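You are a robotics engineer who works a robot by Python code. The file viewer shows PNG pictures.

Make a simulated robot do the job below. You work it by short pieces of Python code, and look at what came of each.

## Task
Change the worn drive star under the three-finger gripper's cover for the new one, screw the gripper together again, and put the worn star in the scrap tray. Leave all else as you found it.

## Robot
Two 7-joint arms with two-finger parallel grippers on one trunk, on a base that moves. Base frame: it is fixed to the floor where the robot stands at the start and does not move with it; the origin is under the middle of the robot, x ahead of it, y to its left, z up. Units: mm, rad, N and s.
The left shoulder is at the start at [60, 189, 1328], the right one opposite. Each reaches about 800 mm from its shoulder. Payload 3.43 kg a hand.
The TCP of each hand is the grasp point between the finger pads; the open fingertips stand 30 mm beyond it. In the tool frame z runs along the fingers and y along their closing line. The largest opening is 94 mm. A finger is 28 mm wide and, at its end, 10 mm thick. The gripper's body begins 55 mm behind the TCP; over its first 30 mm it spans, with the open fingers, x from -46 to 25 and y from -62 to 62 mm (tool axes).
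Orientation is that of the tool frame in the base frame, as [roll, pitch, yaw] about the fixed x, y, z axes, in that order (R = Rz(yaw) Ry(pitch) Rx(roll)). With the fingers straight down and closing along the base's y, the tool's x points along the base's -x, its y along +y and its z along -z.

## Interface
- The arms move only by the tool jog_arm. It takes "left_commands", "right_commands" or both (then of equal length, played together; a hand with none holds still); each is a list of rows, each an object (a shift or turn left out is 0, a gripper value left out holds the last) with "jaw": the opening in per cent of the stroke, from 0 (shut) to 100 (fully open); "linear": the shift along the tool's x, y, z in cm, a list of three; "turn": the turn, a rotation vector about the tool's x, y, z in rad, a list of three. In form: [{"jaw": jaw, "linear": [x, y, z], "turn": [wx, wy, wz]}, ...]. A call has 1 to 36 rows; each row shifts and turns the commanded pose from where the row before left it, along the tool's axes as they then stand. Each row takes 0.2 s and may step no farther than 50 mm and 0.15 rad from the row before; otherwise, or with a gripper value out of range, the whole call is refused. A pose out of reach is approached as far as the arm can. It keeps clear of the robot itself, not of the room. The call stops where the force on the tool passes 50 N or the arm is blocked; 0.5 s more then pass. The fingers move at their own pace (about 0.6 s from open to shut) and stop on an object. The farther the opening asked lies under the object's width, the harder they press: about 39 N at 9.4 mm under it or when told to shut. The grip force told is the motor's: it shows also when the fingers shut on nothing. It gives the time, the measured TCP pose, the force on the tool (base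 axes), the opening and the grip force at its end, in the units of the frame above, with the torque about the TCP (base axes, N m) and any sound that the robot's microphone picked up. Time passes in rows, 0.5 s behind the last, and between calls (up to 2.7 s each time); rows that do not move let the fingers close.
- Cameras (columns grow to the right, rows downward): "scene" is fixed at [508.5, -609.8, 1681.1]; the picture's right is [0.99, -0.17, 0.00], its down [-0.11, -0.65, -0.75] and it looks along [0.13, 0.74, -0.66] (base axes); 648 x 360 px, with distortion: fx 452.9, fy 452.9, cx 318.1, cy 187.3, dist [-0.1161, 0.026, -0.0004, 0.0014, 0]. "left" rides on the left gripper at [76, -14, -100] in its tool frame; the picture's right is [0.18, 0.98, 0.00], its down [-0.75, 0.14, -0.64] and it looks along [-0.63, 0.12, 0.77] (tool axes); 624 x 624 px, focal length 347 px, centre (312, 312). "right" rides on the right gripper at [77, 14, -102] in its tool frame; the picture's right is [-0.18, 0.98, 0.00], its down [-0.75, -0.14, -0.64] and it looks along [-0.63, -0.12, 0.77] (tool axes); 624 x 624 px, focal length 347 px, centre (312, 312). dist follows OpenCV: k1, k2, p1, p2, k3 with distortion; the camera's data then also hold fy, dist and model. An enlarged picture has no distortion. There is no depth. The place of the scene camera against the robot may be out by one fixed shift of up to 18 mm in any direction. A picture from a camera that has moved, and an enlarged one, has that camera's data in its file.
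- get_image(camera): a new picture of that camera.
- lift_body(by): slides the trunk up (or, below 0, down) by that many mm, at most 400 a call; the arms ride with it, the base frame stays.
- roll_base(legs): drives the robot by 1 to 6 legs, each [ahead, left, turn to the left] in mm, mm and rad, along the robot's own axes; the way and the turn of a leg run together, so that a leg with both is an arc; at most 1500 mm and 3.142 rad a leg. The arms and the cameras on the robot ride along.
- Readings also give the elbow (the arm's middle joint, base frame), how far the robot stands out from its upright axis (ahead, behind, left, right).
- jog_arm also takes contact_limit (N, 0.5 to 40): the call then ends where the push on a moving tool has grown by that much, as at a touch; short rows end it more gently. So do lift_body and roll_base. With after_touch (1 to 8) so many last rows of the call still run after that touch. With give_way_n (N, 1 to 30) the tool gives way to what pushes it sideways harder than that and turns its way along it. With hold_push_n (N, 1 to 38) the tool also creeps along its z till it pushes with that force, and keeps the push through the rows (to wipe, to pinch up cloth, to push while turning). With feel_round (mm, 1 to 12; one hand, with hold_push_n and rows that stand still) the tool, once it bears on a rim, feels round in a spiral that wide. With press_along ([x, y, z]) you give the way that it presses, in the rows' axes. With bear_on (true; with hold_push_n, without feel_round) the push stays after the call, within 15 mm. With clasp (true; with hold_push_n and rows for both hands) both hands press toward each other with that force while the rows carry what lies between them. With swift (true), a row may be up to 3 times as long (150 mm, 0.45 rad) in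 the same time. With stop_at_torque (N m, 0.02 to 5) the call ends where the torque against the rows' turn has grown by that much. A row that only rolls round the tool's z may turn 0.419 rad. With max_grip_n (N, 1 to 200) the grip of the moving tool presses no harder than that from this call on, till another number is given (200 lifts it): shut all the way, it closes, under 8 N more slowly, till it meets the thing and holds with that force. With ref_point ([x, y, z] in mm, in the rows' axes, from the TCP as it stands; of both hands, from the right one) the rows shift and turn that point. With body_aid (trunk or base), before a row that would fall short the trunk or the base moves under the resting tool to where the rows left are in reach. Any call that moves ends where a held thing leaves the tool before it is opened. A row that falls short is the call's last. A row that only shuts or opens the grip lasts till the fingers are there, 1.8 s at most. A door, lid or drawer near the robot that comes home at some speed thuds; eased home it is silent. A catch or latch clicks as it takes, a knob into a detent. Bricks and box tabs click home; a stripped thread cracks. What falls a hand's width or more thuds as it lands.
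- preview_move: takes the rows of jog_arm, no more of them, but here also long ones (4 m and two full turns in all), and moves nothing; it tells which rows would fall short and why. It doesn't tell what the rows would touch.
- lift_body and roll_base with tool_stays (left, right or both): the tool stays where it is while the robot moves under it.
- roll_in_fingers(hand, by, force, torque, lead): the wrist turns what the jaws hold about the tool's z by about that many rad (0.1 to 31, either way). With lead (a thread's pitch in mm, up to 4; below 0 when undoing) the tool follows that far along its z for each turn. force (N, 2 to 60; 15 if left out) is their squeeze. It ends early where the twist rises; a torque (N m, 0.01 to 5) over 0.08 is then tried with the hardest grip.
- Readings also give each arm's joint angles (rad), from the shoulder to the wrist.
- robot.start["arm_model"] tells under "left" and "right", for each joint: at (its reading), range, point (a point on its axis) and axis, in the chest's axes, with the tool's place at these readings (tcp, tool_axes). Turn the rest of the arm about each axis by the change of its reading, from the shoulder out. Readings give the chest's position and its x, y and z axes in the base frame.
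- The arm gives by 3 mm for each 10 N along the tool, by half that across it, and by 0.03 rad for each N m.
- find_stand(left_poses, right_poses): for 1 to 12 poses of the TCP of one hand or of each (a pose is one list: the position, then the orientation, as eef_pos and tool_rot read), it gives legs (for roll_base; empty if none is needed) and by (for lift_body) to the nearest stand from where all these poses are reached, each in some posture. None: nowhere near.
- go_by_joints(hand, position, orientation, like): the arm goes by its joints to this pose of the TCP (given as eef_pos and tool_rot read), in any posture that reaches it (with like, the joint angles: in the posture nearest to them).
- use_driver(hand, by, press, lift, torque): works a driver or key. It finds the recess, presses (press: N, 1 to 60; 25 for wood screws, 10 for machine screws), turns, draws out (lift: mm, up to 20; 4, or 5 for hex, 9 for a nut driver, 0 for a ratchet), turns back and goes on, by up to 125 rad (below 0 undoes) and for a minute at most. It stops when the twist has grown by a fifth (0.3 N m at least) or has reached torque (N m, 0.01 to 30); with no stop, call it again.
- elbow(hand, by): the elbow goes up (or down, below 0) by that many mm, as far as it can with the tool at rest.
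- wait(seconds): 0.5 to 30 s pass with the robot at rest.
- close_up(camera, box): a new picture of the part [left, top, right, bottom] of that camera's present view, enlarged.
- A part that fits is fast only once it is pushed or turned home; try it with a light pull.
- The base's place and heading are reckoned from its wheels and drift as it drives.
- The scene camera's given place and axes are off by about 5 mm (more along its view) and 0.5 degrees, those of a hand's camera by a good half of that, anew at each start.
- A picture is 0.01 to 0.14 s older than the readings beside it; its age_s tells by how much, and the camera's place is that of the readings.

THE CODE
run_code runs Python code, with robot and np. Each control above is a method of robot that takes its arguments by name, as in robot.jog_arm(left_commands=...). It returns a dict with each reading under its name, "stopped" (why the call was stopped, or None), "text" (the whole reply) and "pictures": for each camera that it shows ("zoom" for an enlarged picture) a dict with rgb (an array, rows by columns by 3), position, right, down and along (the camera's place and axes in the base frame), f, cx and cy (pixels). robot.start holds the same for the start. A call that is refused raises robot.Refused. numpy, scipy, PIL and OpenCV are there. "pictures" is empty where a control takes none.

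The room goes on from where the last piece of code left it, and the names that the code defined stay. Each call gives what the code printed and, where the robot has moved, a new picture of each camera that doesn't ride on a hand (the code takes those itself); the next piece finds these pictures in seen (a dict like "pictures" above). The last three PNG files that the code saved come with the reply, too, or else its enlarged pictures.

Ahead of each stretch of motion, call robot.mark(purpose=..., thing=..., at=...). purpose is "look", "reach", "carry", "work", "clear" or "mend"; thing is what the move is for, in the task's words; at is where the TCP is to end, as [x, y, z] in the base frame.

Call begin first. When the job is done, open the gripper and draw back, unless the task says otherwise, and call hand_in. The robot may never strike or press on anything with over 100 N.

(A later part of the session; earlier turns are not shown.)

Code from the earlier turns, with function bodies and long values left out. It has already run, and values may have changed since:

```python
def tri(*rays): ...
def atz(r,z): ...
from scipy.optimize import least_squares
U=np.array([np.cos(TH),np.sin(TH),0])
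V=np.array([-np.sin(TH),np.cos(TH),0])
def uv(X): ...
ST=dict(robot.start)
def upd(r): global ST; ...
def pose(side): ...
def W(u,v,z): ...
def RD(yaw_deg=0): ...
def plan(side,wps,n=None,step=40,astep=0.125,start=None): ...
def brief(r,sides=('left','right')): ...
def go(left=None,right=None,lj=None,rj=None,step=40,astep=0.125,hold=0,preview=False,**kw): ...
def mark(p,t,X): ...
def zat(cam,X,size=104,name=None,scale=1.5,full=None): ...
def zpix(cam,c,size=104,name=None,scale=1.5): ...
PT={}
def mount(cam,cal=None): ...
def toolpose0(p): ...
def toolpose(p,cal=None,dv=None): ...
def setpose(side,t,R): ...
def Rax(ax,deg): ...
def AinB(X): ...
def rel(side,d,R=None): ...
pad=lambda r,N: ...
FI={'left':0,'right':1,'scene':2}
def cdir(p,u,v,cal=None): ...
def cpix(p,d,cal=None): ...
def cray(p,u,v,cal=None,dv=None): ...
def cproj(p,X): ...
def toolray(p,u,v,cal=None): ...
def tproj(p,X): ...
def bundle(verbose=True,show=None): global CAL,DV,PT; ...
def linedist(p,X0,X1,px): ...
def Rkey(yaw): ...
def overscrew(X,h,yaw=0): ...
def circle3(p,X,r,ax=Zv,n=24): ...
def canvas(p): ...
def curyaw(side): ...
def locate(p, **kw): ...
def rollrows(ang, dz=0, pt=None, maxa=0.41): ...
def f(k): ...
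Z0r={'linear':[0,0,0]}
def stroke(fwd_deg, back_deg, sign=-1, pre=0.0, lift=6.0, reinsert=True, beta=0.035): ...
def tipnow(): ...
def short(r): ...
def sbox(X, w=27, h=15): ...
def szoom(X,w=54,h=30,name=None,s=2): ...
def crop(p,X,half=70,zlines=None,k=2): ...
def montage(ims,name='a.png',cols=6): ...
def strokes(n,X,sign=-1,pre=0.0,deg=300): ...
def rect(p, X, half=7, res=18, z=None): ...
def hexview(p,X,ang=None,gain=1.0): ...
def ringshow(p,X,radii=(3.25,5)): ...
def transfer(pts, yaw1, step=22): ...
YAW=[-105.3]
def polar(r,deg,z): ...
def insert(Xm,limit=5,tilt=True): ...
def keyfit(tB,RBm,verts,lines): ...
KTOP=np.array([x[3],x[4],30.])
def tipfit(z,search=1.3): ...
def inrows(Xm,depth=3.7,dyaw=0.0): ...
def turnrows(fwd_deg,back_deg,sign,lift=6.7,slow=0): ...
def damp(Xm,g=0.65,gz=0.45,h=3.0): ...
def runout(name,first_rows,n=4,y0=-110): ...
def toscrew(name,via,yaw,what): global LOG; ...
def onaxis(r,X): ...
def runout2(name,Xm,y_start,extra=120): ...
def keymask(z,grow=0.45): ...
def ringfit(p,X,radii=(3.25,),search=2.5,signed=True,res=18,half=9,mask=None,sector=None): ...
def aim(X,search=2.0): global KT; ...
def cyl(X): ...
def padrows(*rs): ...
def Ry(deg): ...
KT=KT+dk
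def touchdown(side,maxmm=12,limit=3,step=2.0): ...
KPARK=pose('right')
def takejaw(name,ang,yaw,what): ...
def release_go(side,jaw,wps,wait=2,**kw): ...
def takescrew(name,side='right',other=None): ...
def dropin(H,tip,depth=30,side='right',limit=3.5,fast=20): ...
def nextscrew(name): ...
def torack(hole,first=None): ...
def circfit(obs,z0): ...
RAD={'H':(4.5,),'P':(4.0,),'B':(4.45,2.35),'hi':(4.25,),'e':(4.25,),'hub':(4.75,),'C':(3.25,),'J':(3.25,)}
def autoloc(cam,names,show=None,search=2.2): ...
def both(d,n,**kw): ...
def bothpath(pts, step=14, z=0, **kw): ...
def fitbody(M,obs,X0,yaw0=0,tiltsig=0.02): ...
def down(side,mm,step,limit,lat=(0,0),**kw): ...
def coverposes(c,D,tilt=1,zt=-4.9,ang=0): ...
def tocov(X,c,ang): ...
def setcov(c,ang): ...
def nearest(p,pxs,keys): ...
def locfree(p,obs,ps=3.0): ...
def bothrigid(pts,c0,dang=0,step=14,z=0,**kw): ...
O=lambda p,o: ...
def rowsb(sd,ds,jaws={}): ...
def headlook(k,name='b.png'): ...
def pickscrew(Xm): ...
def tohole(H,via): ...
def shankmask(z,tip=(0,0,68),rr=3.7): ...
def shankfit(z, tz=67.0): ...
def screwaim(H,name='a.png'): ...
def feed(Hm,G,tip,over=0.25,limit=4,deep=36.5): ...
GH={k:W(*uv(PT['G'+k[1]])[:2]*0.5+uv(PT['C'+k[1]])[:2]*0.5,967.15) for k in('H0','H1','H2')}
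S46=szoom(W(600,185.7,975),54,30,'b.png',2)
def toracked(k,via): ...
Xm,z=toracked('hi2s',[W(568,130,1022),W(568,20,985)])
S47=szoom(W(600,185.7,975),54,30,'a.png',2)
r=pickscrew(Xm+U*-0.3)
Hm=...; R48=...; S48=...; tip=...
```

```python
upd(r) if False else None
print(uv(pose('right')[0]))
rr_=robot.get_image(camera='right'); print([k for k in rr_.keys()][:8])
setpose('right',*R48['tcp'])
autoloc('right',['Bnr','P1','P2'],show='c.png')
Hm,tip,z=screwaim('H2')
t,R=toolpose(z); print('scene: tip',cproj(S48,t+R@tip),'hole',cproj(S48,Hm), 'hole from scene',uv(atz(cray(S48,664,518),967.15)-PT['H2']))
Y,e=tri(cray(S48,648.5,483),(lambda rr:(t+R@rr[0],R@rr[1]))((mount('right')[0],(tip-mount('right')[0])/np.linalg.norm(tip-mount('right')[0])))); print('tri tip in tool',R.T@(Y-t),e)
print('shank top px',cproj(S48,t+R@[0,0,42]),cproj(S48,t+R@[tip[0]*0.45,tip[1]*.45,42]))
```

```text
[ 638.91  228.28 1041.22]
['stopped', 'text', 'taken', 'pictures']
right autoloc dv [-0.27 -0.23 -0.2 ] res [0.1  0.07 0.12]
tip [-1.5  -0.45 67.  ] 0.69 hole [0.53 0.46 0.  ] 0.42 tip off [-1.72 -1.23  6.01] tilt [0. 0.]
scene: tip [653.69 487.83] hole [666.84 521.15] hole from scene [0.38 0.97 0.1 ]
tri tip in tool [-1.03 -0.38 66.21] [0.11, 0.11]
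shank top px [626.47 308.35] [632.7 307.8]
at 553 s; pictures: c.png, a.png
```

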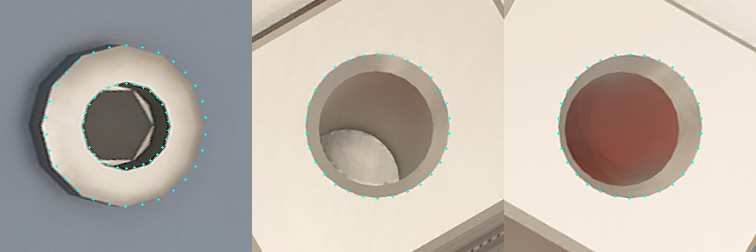

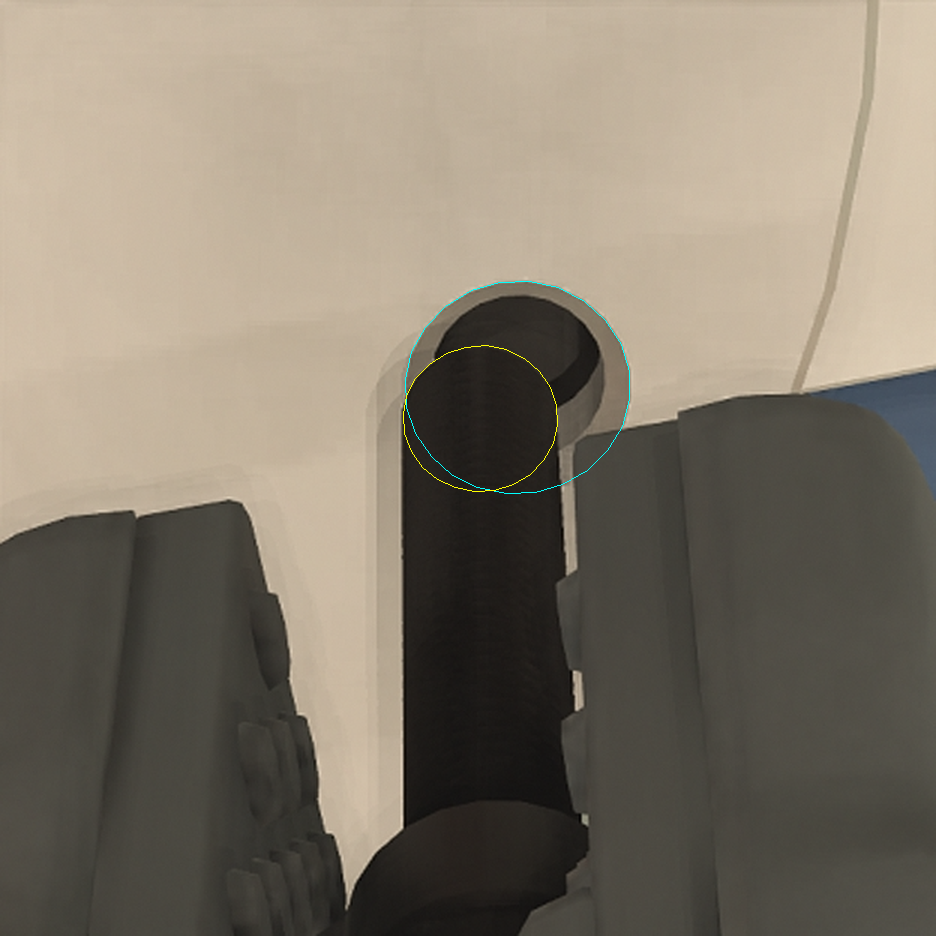

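```python
tip=np.array([-1.15,-0.4,66.5])
r=feed(Hm-U*0.15,GH['H2'],tip,over=0.1)
S49=szoom(W(620,195,975),54,30,'b.png',2)
print({k:cproj(S49,GH[k]) for k in GH})
```

```text
in: tip [  1.15  -0.95 -35.46] TCP [642.27 227.71 998.2 ] F [-2.05 -0.96  0.3 ] stopped in row 13 
{'H0': array([255.79, 587.6 ]), 'H1': array([1024.08,  622.93]), 'H2': array([734.55, 212.04])}
at 557 s; pictures: scene, b.png
```

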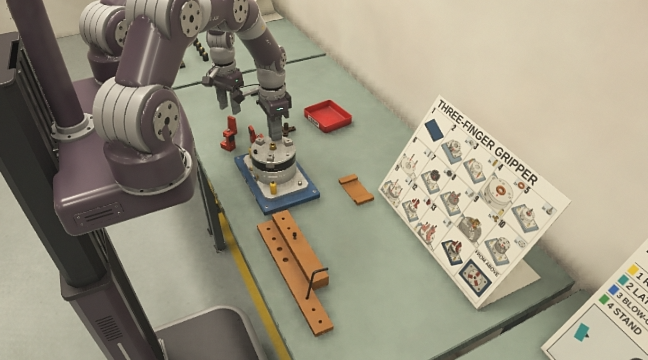

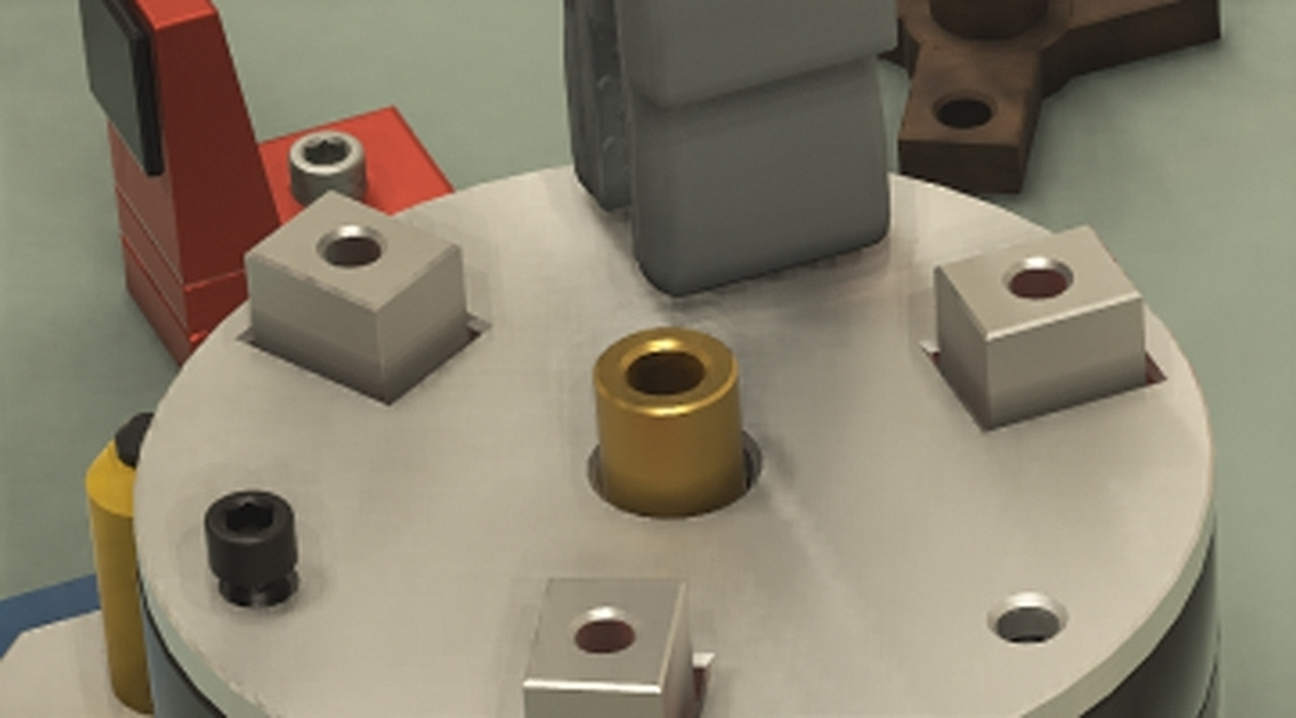

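```python
Xm,z=toracked('hi3s',[W(628,165,1028),W(582,-25,992)])
S50=szoom(W(620,195,975),54,30,'a.png',2); print(cproj(S50,PT['C2u']))
```

```text
right uvz [569.06 -65.54 949.7 ] z-axis [0.005, -0.001, -1.0] yaw -0.1 open 21.6 grip 0.1 F [-0.18 -0.26 -1.1 ] T [0.028, 0.023, -0.03]
t 560.0 stopped None ["right joints allow a turn about the tool's z of: [5.76, -5.934]"]
head [-0.54 -0.47  0.  ] 0.34
[725.4  143.09]
at 560 s; pictures: scene, b.png, a.png
```

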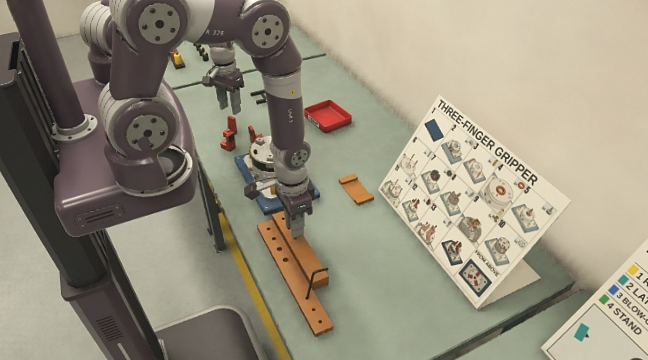

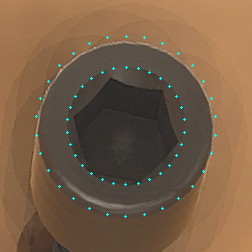

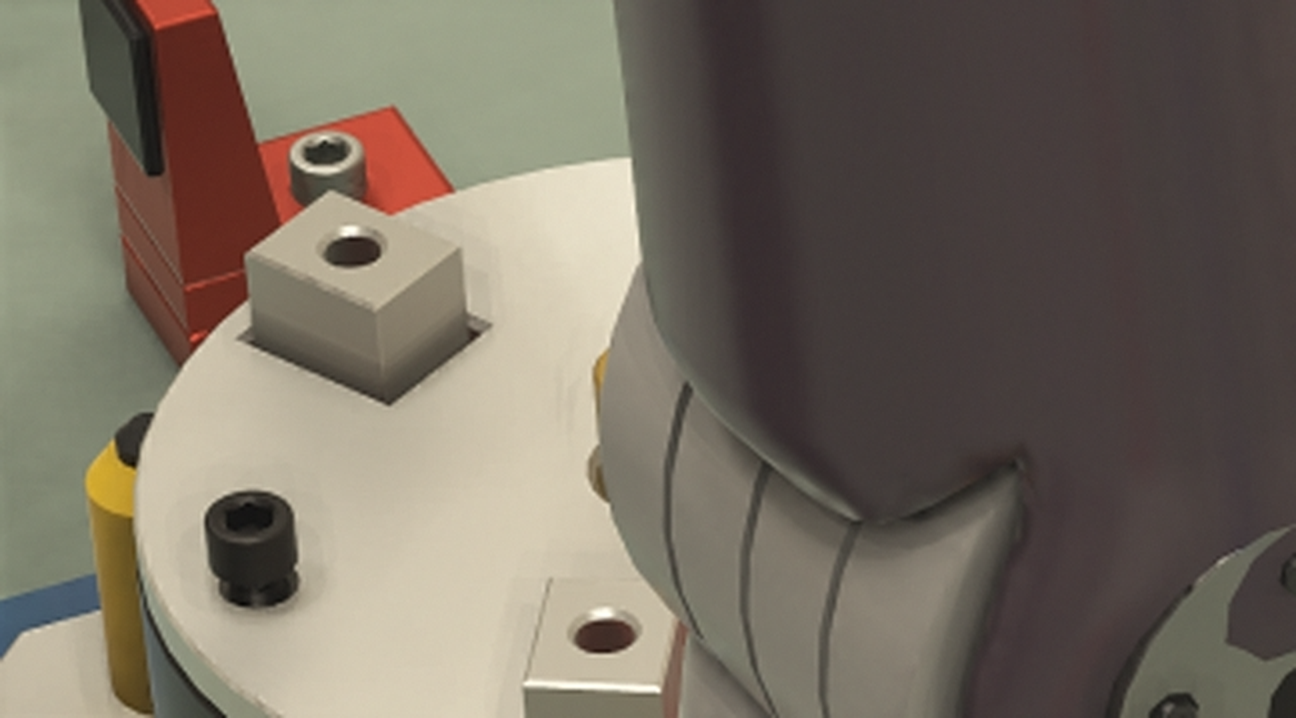

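```python
r=pickscrew(Xm)
if 6<r['right_opening']<11:
    R51,S51=tohole('H1',[W(584,-20,1015),W(625,80,1052),W(640,128,1052)])
    autoloc('right',['Bnr','P2','C0u'],show='c.png')
    Hm,tip,z=screwaim('H1')
    t,R=toolpose(z); print('scene: tip',cproj(S51,t+R@tip),'hole',cproj(S51,Hm))
```

```text
right uvz [568.06 -66.81 932.1 ] z-axis [-0.003, -0.004, -1.0] yaw -0.04 open 8.9 grip 20.7 F [0.72 0.31 2.2 ] T [0.03, -0.04, 0.0]
t 562.9 stopped None ['left_mean force: [-0.07, 0.1, 0.21]', 'right_mean force: [0.45, 0.24, 1.95]', "right joints allow a turn about the tool's z of: [5.76, -5.934]"]
right uvz [ 640.73  143.95 1039.5 ] z-axis [0.001, 0.004, -1.0] yaw 0.36 open 8.9 grip 20.3 F [-0.5   0.77  1.2 ] T [0.008, 0.029, -0.05]
t 565.8 stopped None ['left_mean force: [0.02, -0.34, 0.2]', 'right_mean force: [0.52, 0.62, -0.56]', "right joints allow a turn about the tool's z of: [2.269, -3.491]"]
right autoloc dv [-0.02 -0.36 -0.13] res [0.02 0.41 0.32]
tip [ 1.75  0.05 67.  ] 0.69 hole [0.74 0.25 0.  ] 0.46 tip off [-3.44  0.4   6.1 ] tilt [0. 0.]
scene: tip [637.99 486.91] hole [670.94 524.92]
at 566 s; pictures: scene, b.png, c.png, a.png
```

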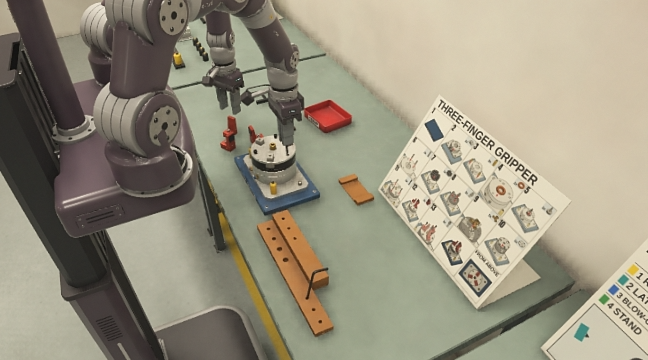

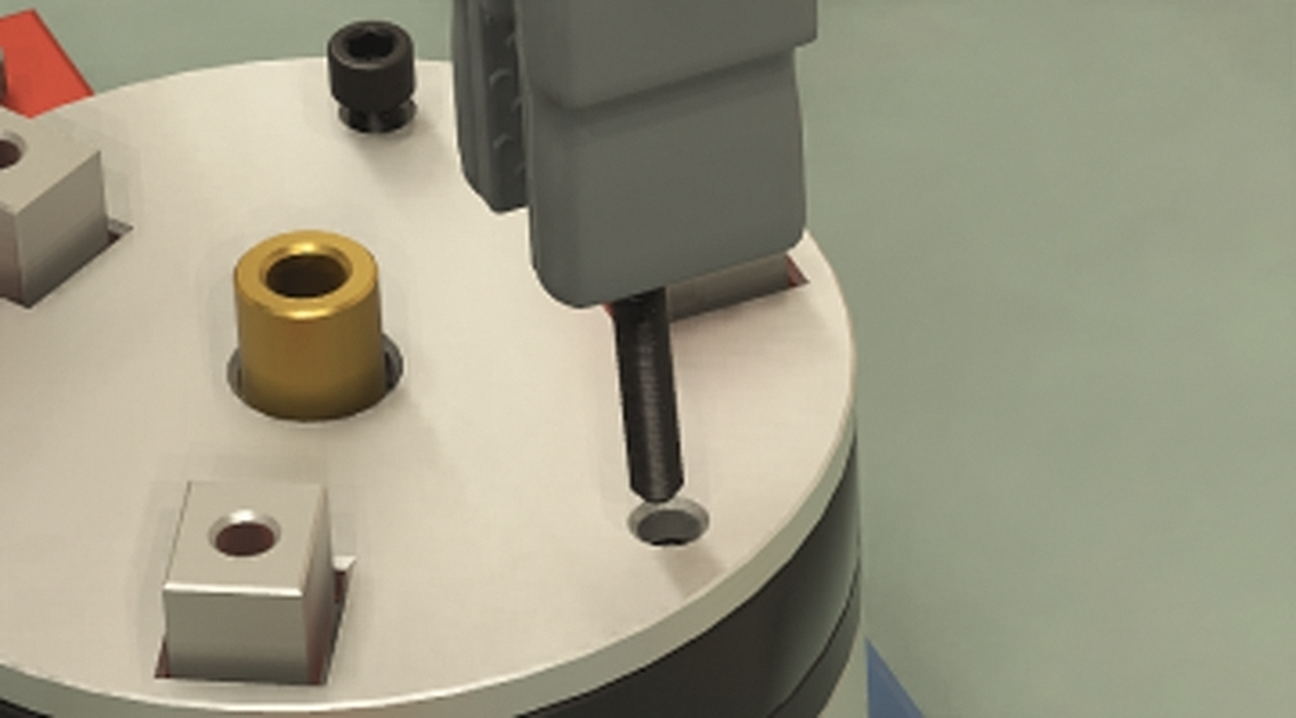

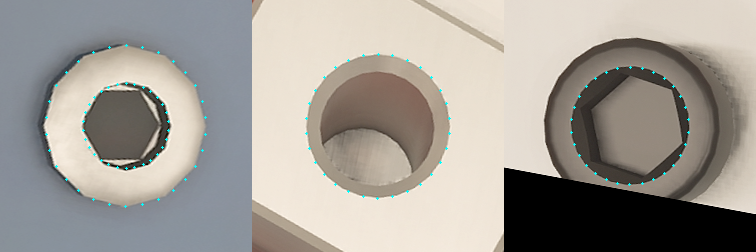

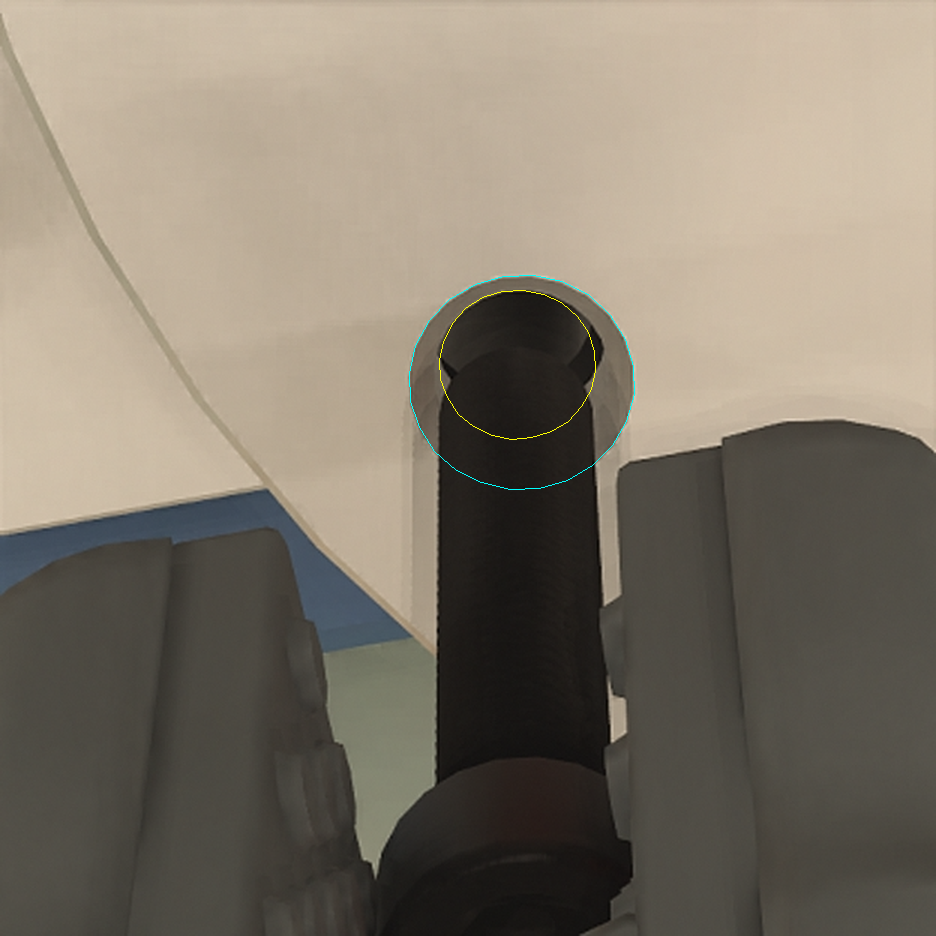

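```python
tip=np.array([-0.5,0.05,66.7])
r=feed(Hm-U*0.35,GH['H1'],tip,over=0.0)
S52=szoom(W(620,175,975),54,30,'b.png',2)
S52k=szoom(PT['e1']+[0,0,45],90,50,'a.png',2)
print(uv(KPARK[0]),KT,KTOP)
```

```text
in: tip [  0.88  -0.33 -33.65] TCP [ 642.    142.95 1000.2 ] F [ 0.67 -2.7  -0.1 ] stopped in row 13 
[ 538.21 -218.65  965.5 ] [  1.07  -0.43 102.63] [-0.29 -0.16 30.  ]
at 569 s; pictures: scene, b.png, a.png
```

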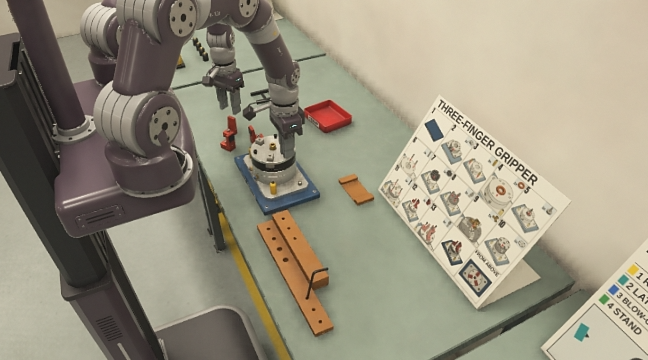

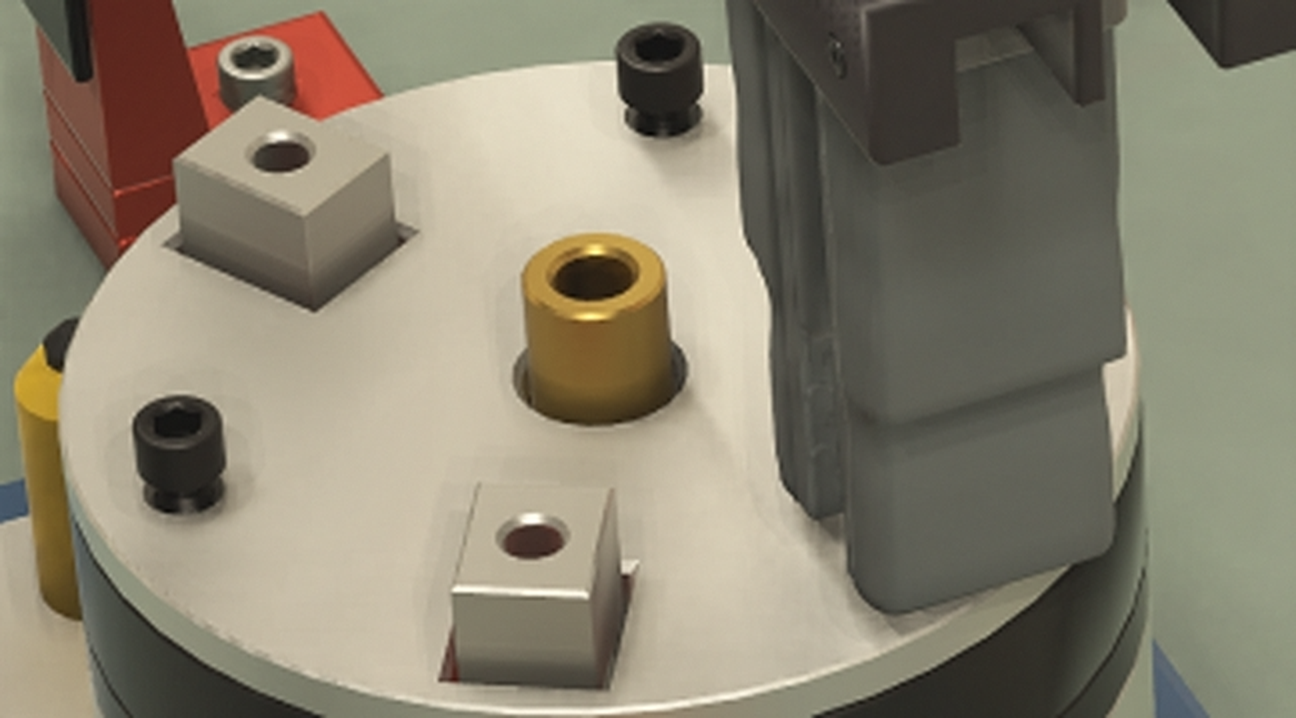

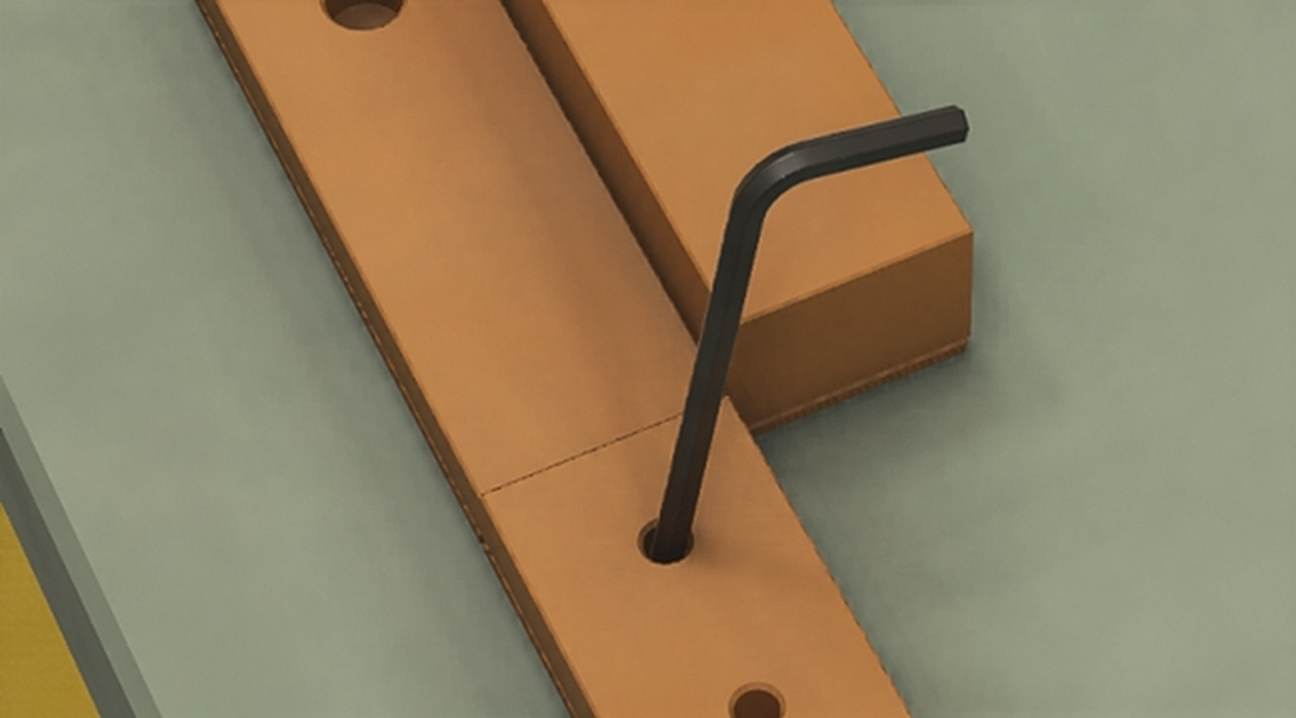

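```python
def keymodel(x):
    # x: tip offset (u,v), lean about u, lean about v, yaw ; returns tip, R (as a tool frame: z towards the tip, -x along the short leg)
    R=Rax(V,x[3])@Rax(U,x[2])@RD(x[4]); tip=W(uv(PT['e1'])[0]+x[0],uv(PT['e1'])[1]+x[1],x[5]); return tip,R
def keypose(long_,short_,x0=(-1,0,0,8,0,862.5,94.3)):
    def f(x):
        tip,R=keymodel(x); cr=tip-R[:,2]*x[6]; en=cr-R[:,0]*35; out=[]
        for p,px in long_: out.append(linedist(p,tip,cr,np.array(px))/1.5)
        for p,px in short_: out.append(linedist(p,cr,en,np.array(px))/1.5)
        mid=tip-R[:,2]*6; d=uv(mid-PT['e1'])
        return out+[d[0]/0.5,d[1]/0.5,(x[5]-862.3)/0.7,(x[6]-94.3)/0.5,x[2]/4,x[4]/15]
    s=least_squares(f,np.array(x0,float)); print('key',s.x,'res',s.fun.round(1)); tip,R=keymodel(s.x); return tip,R,s.x
KL=[(S52k,px) for px in((676,535),(709,380),(742,225))]; KS=[(S52k,px) for px in((812,160),(955,124))]
ktip,kR,kx=keypose(KL,KS); print('corner',uv(ktip-kR[:,2]*94.3))
im,d=canvas(S52k); cr=ktip-kR[:,2]*94.3; d.line([tuple(cproj(S52k,x)) for x in(ktip,cr,cr-kR[:,0]*35)],fill='cyan'); im.save('a.png')
gp=ktip-kR@np.array([1.0,0,102.6]); hv=gp-kR[:,2]*36; print(uv(gp),uv(hv))
rp=pose('right')[0]; mark('reach','hex key',gp)
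wps=[(rp+[0,0,18],None),(W(615,40,1035),RD(0)),(hv+[0,0,22]+V*50+U*12,kR),(hv,kR)]
print(robot.preview_move(right_commands=plan('right',wps,step=40))['text'])
```

```text
key [ -0.47  -0.4   -0.22   9.62  -1.28 862.13  94.3 ] res [ 0.6  0.2 -0.2 -0.   0.   1.1 -0.8 -0.2  0.  -0.1 -0.1]
corner [ 543.51 -219.    955.1 ]
[ 545.88 -218.99  963.12] [ 551.9  -218.85  998.61]
every row is in reach
at 569 s; pictures: scene, a.png
```

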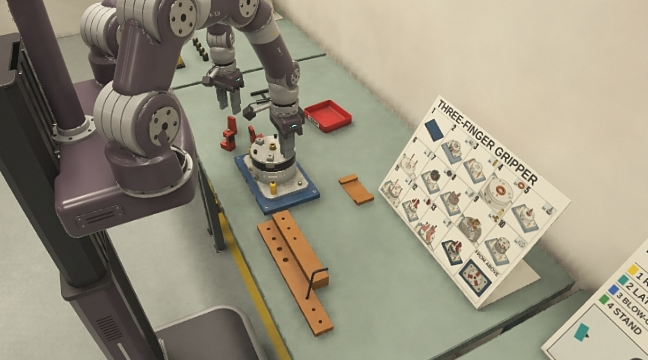

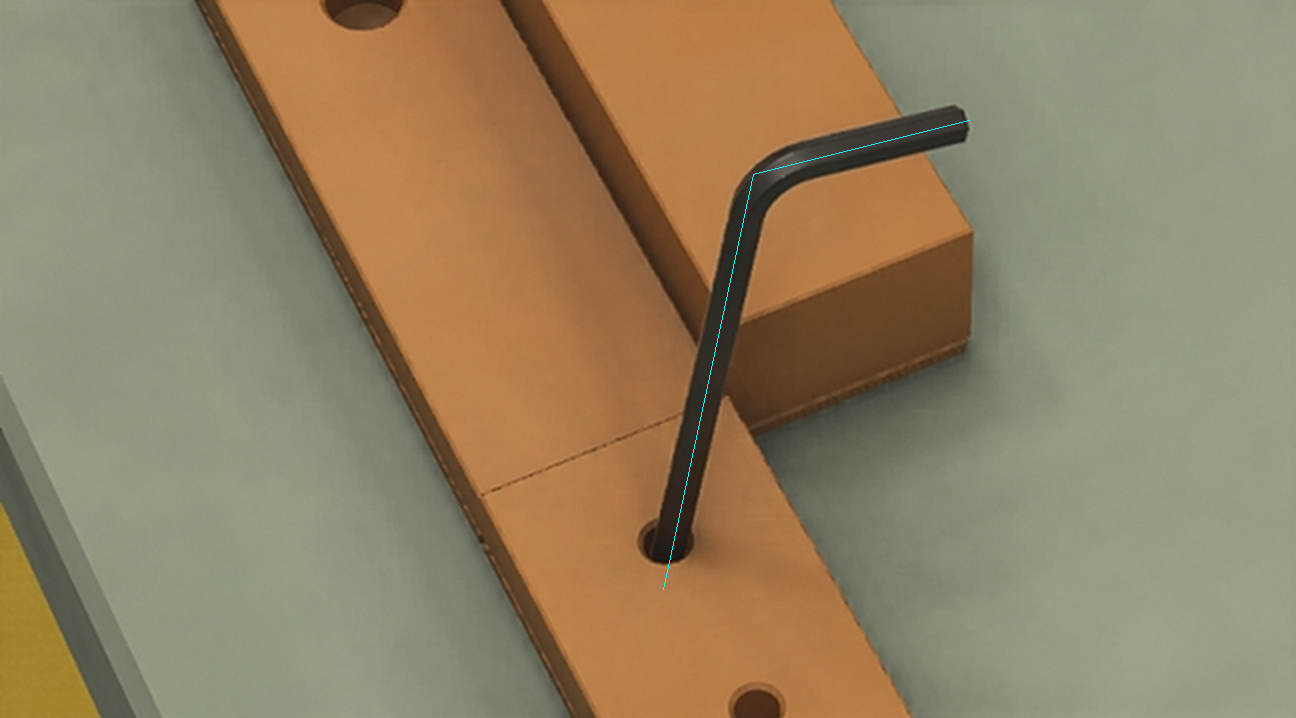

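```python
gp=ktip-kR@np.array([0,0,102.6]); hv=gp-kR[:,2]*34
wps=[(rp+[0,0,18],None),(W(615,40,1035),RD(0)),(hv+[0,0,18]+V*50+U*10,kR),(hv,kR)]
r=release_go('right',22,wps,wait=2,step=42)
RAD['e']=(4.25,)
autoloc('right',['e2','e3'],show='c.png')
R53=zat('right',ktip-kR[:,2]*70,200,'a.png',1.5); S53=szoom(PT['e1']+[0,0,55],90,50,None,2)
for p_,nm in((R53,'a.png'),(S53,'b.png')):
    im,d=canvas(p_); cr=ktip-kR[:,2]*94.3; d.line([tuple(cproj(p_,x)) for x in(ktip,cr,cr-kR[:,0]*35)],fill='cyan'); d.line(circle3(p_,PT['e1'],4.25),fill='yellow'); im.save(nm)
```

```text
right uvz [ 547.99 -218.71  997.  ] z-axis [-0.173, 0.001, -0.985] yaw -1.3 open 21.8 grip 0.0 F [-0.16  0.15  0.2 ] T [0.006, 0.019, 0.0]
t 572.8 stopped None ["right joints allow a turn about the tool's z of: [3.316, -3.142]"]
right autoloc dv [ 0.27  0.24 -0.12] res [0.06 0.07]
at 573 s; pictures: scene, c.png, a.png, b.png
```

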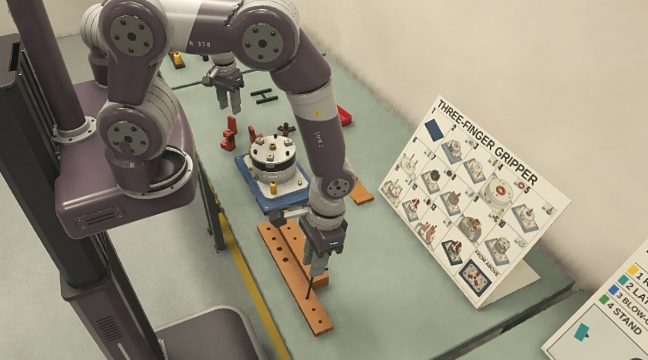

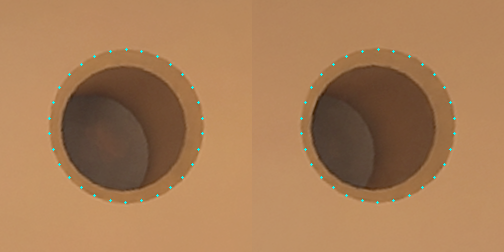

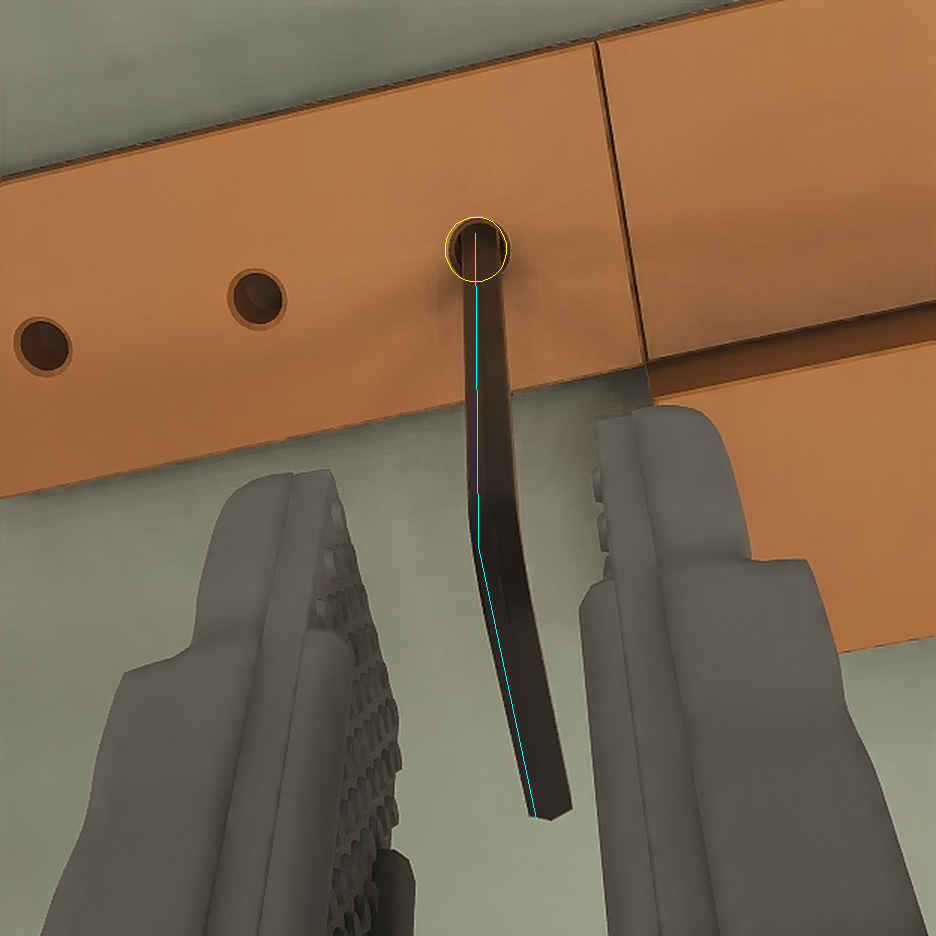

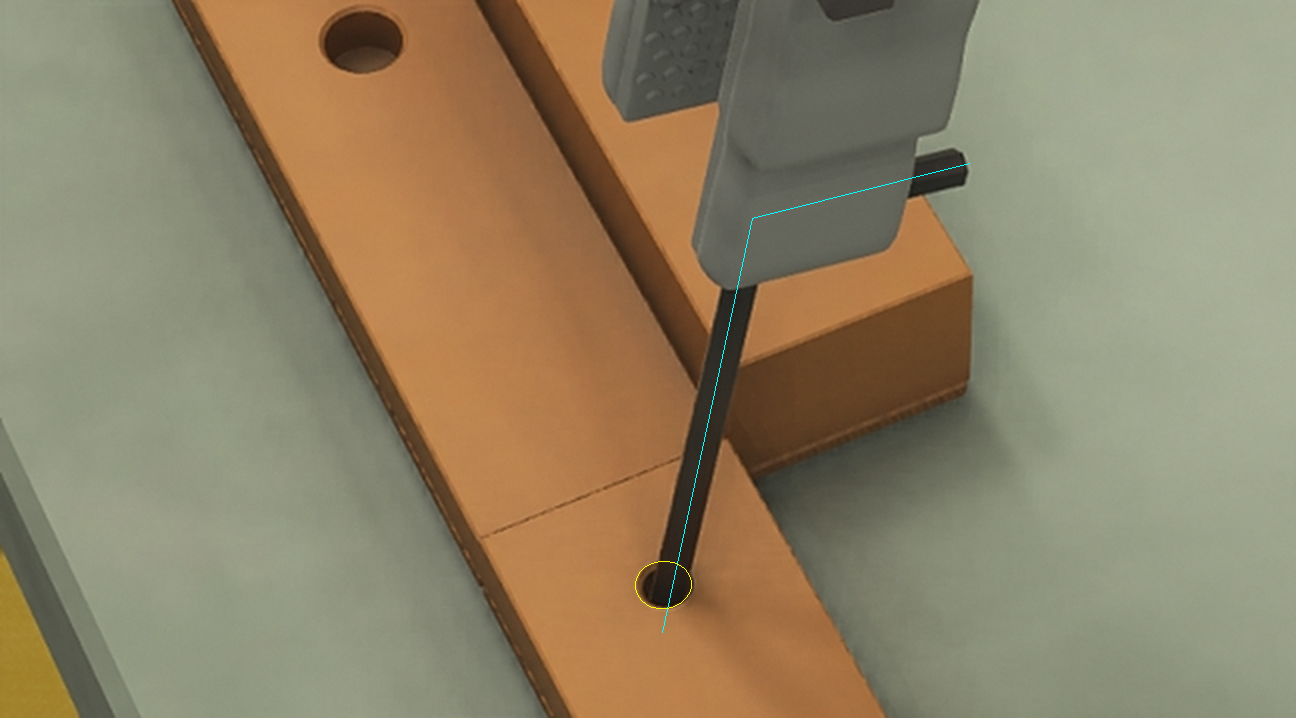

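```python
KL2=KL+[(R53,px) for px in((482.5,275),(489,400),(494,500))]; KS2=KS+[(R53,px) for px in((520,650),(549,800))]
ktip,kR,kx=keypose(KL2,KS2); cr=ktip-kR[:,2]*94.3; print('corner',uv(cr))
t,R=toolpose(R53); print('corner in tool',R.T@(cr-t),'tip in tool',R.T@(ktip-t))
en,e=tri(cray(R53,550,811),cray(S52k,960,123)); print('short end',uv(en),e,'in key frame',kR.T@(en-cr))
im,d=canvas(R53); d.line([tuple(cproj(R53,x)) for x in(ktip,cr,cr-kR[:,0]*34)],fill='cyan'); im.save('a.png')
```

```text
key [ -0.42   0.08  -0.94  10.19  -1.32 860.86  93.69] res [ 0.8  0.3 -0.3 -0.7 -0.1  0.4  0.7  0.  -0.8  0.2  1.3  0.4 -2.1 -1.2 -0.2 -0.1]
corner [ 544.48 -217.35  953.66]
corner in tool [-3.75  0.18 43.53] tip in tool [ -3.39  -1.65 137.81]
short end [ 577.54 -218.32  947.65] [0.42, 0.42] in key frame [-33.62  -0.2    0.08]
at 573 s; pictures: a.png
```

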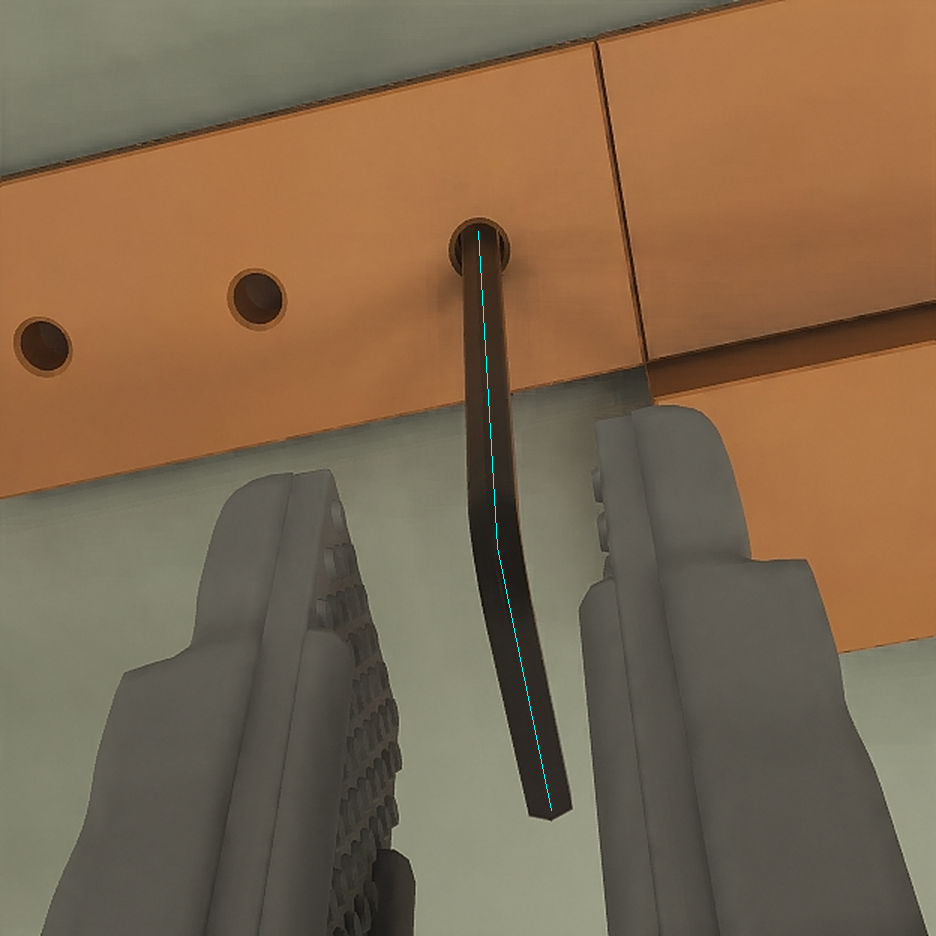

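```python
gp=cr-kR[:,2]*8.6
mark('reach','hex key',gp)
r=go(right=[(gp,kR)],rj=14,step=12,hold=1)
autoloc('right',['e2','e3'])
t,R=pose('right'); print('corner in tool',R.T@(cr-t),'tip in tool',R.T@(ktip-t))
R54=zat('right',ktip-kR[:,2]*70,220,'a.png',1.5); S54=szoom(PT['e1']+[0,0,70],72,40,'b.png',2)
```

```text
right uvz [ 547.24 -218.8   962.  ] z-axis [-0.178, -0.019, -0.984] yaw -1.48 open 14.0 grip 0.2 F [0.7  0.63 0.  ] T [0.011, 0.038, -0.06]
t 574.2 stopped None ["right joints allow a turn about the tool's z of: [3.142, -3.84]"]
right autoloc dv [-0.2   0.03 -0.14] res [0.07 0.09]
corner in tool [0.66 0.92 8.22] tip in tool [  0.61   1.12 102.52]
at 574 s; pictures: scene, a.png, b.png
```

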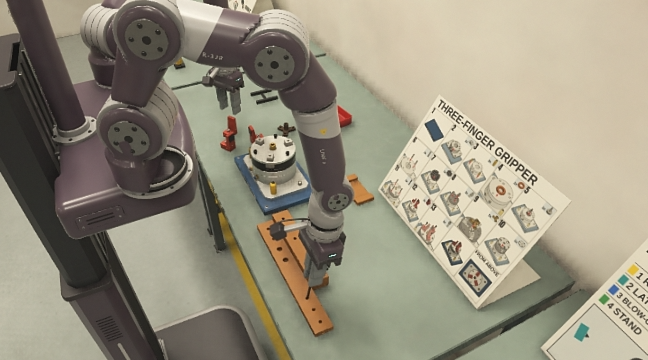

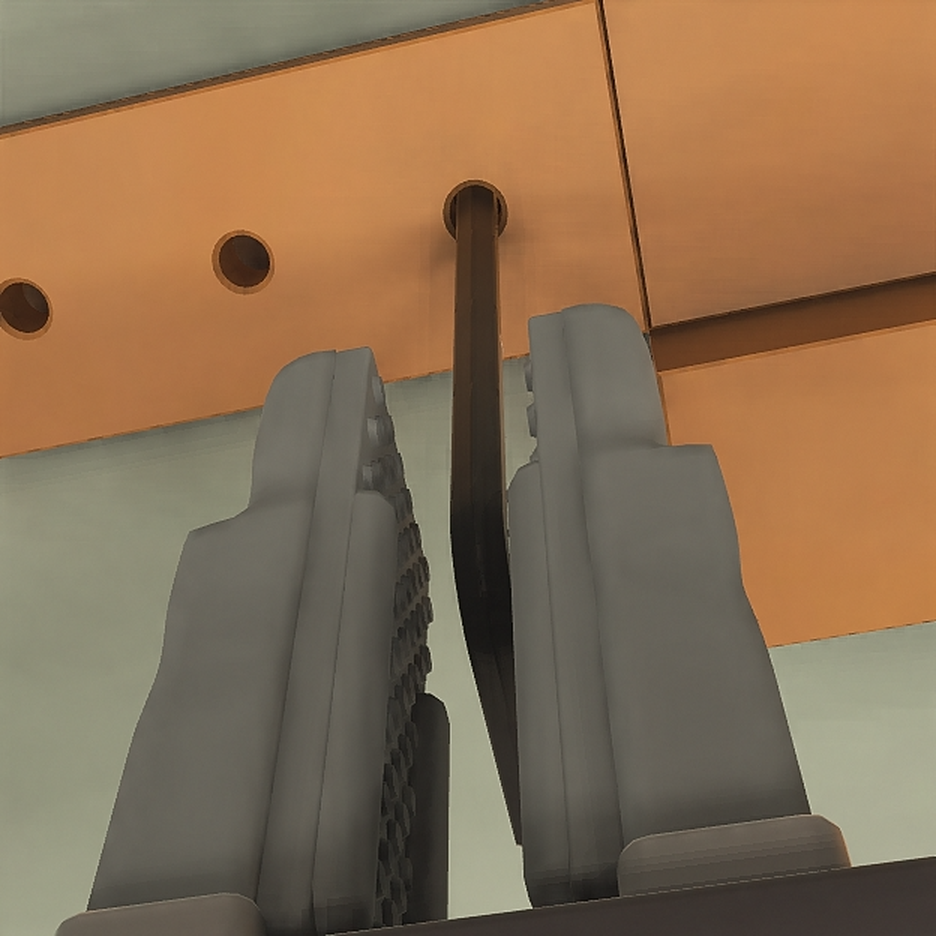

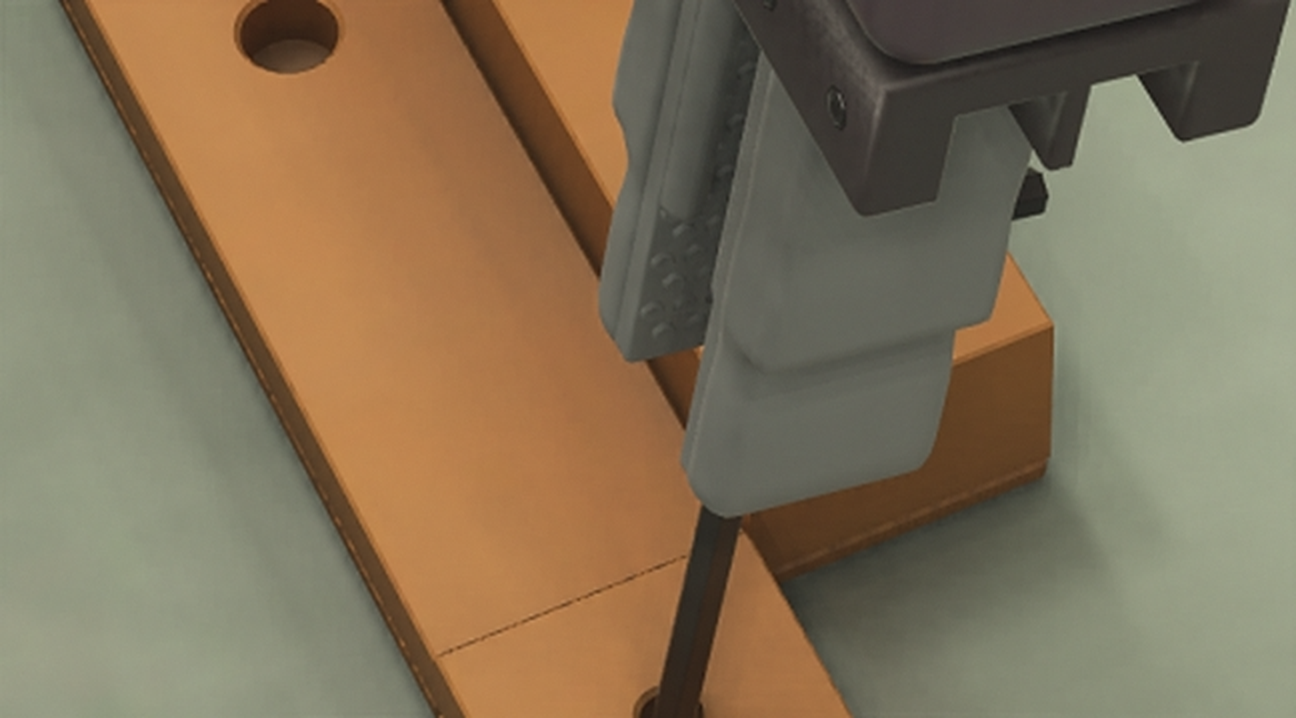

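```python
rows=[{'linear':[0.06,0.09,-0.01]},{'jaw':0},Z0r,Z0r]
r=upd(robot.jog_arm(right_commands=rows,max_grip_n=200)); brief(r,['right'])
if 3.5<r['right_opening']<5.3:
    KT=np.array([0,0,102.6]); p,R=pose('right')
    X=PT['C1u']; mark('carry','hex key',X+[0,0,108])
    wps=[(p-R[:,2]*30,None),(W(575,-130,1060),RD(35)),(W(625,60,1100),RD(125)),(X+[0,0,102.6+12]-V*14,RD(178)),(X+[0,0,102.6+5],RD(185))]
    rows=plan('right',wps,step=42,astep=0.14); print(len(rows),robot.preview_move(right_commands=rows)['text'])
```

```text
right uvz [ 545.77 -218.47  963.4 ] z-axis [-0.178, -0.019, -0.984] yaw -1.48 open 4.2 grip 39.1 F [ 0.2  -0.37 -0.2 ] T [0.037, 0.02, -0.02]
t 575.3 stopped None ['left_mean force: [0.28, -0.43, 0.12]', 'right_mean force: [0.44, 0.12, 0.22]', "right joints allow a turn about the tool's z of: [3.142, -3.84]"]
27 every row is in reach
at 575 s; pictures: scene
```

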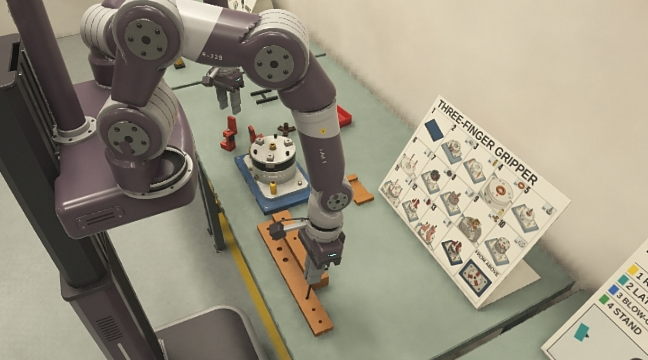

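```python
print({k:uv(np.array(v)) for k,v in ST.items() if 'elbow' in k})
ims=[]
for k in('C1u','C2u','C0u'):
    s=szoom(PT[k],27,15,None,1); ims.append(hexview(s,PT[k]))
montage(ims,'a.png'); print(FI)
```

```text
{'left_elbow': array([ 548.44,  431.46, 1451.6 ]), 'right_elbow': array([ 505.55, -180.1 , 1426.5 ])}
{'left': 0, 'right': 1, 'scene': 2}
at 575 s; pictures: a.png
```

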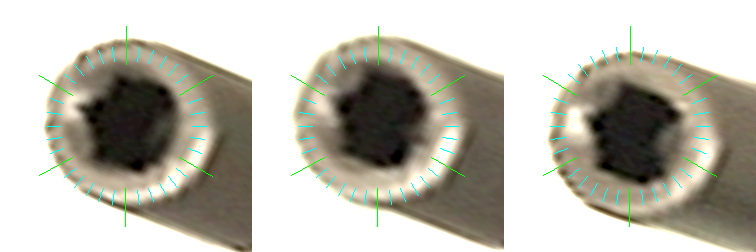

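```python
wps=[(p-R[:,2]*30,None),(W(575,-130,1060),RD(40)),(W(625,60,1100),RD(135)),(X+[0,0,102.6+12]-V*14,RD(185)),(X+[0,0,102.6+5],RD(192))]
rows=plan('right',wps,step=42,astep=0.14)
r=upd(robot.jog_arm(right_commands=rows+[Z0r,Z0r])); brief(r,['right']); YAW[0]=192
R55=zat('right',X+[0,0,8],90,'a.png',1.5); S55=szoom(X+[0,0,15],54,30,'b.png',2); R55w=zpix('right',(318,225),230,'c.png',1.5)
t,R=toolpose(R55); print(tproj(R55,KT),cproj(S55,t+R@KT),cproj(S55,X))
```

```text
right uvz [ 642.04  145.55 1082.3 ] z-axis [0.005, -0.003, -1.0] yaw -168.05 open 4.2 grip 39.1 F [-0.21  1.42 -0.2 ] T [0.007, -0.012, 0.02]
t 581.4 stopped None ['left_mean force: [0.08, 0.05, -0.03]', 'right_mean force: [-0.1, -0.19, -0.35]', "right joints allow a turn about the tool's z of: [5.585, -0.175]"]
[447.28 386.36] [655.05 446.67] [659.17 480.25]
at 581 s; pictures: scene, a.png, b.png, c.png
```

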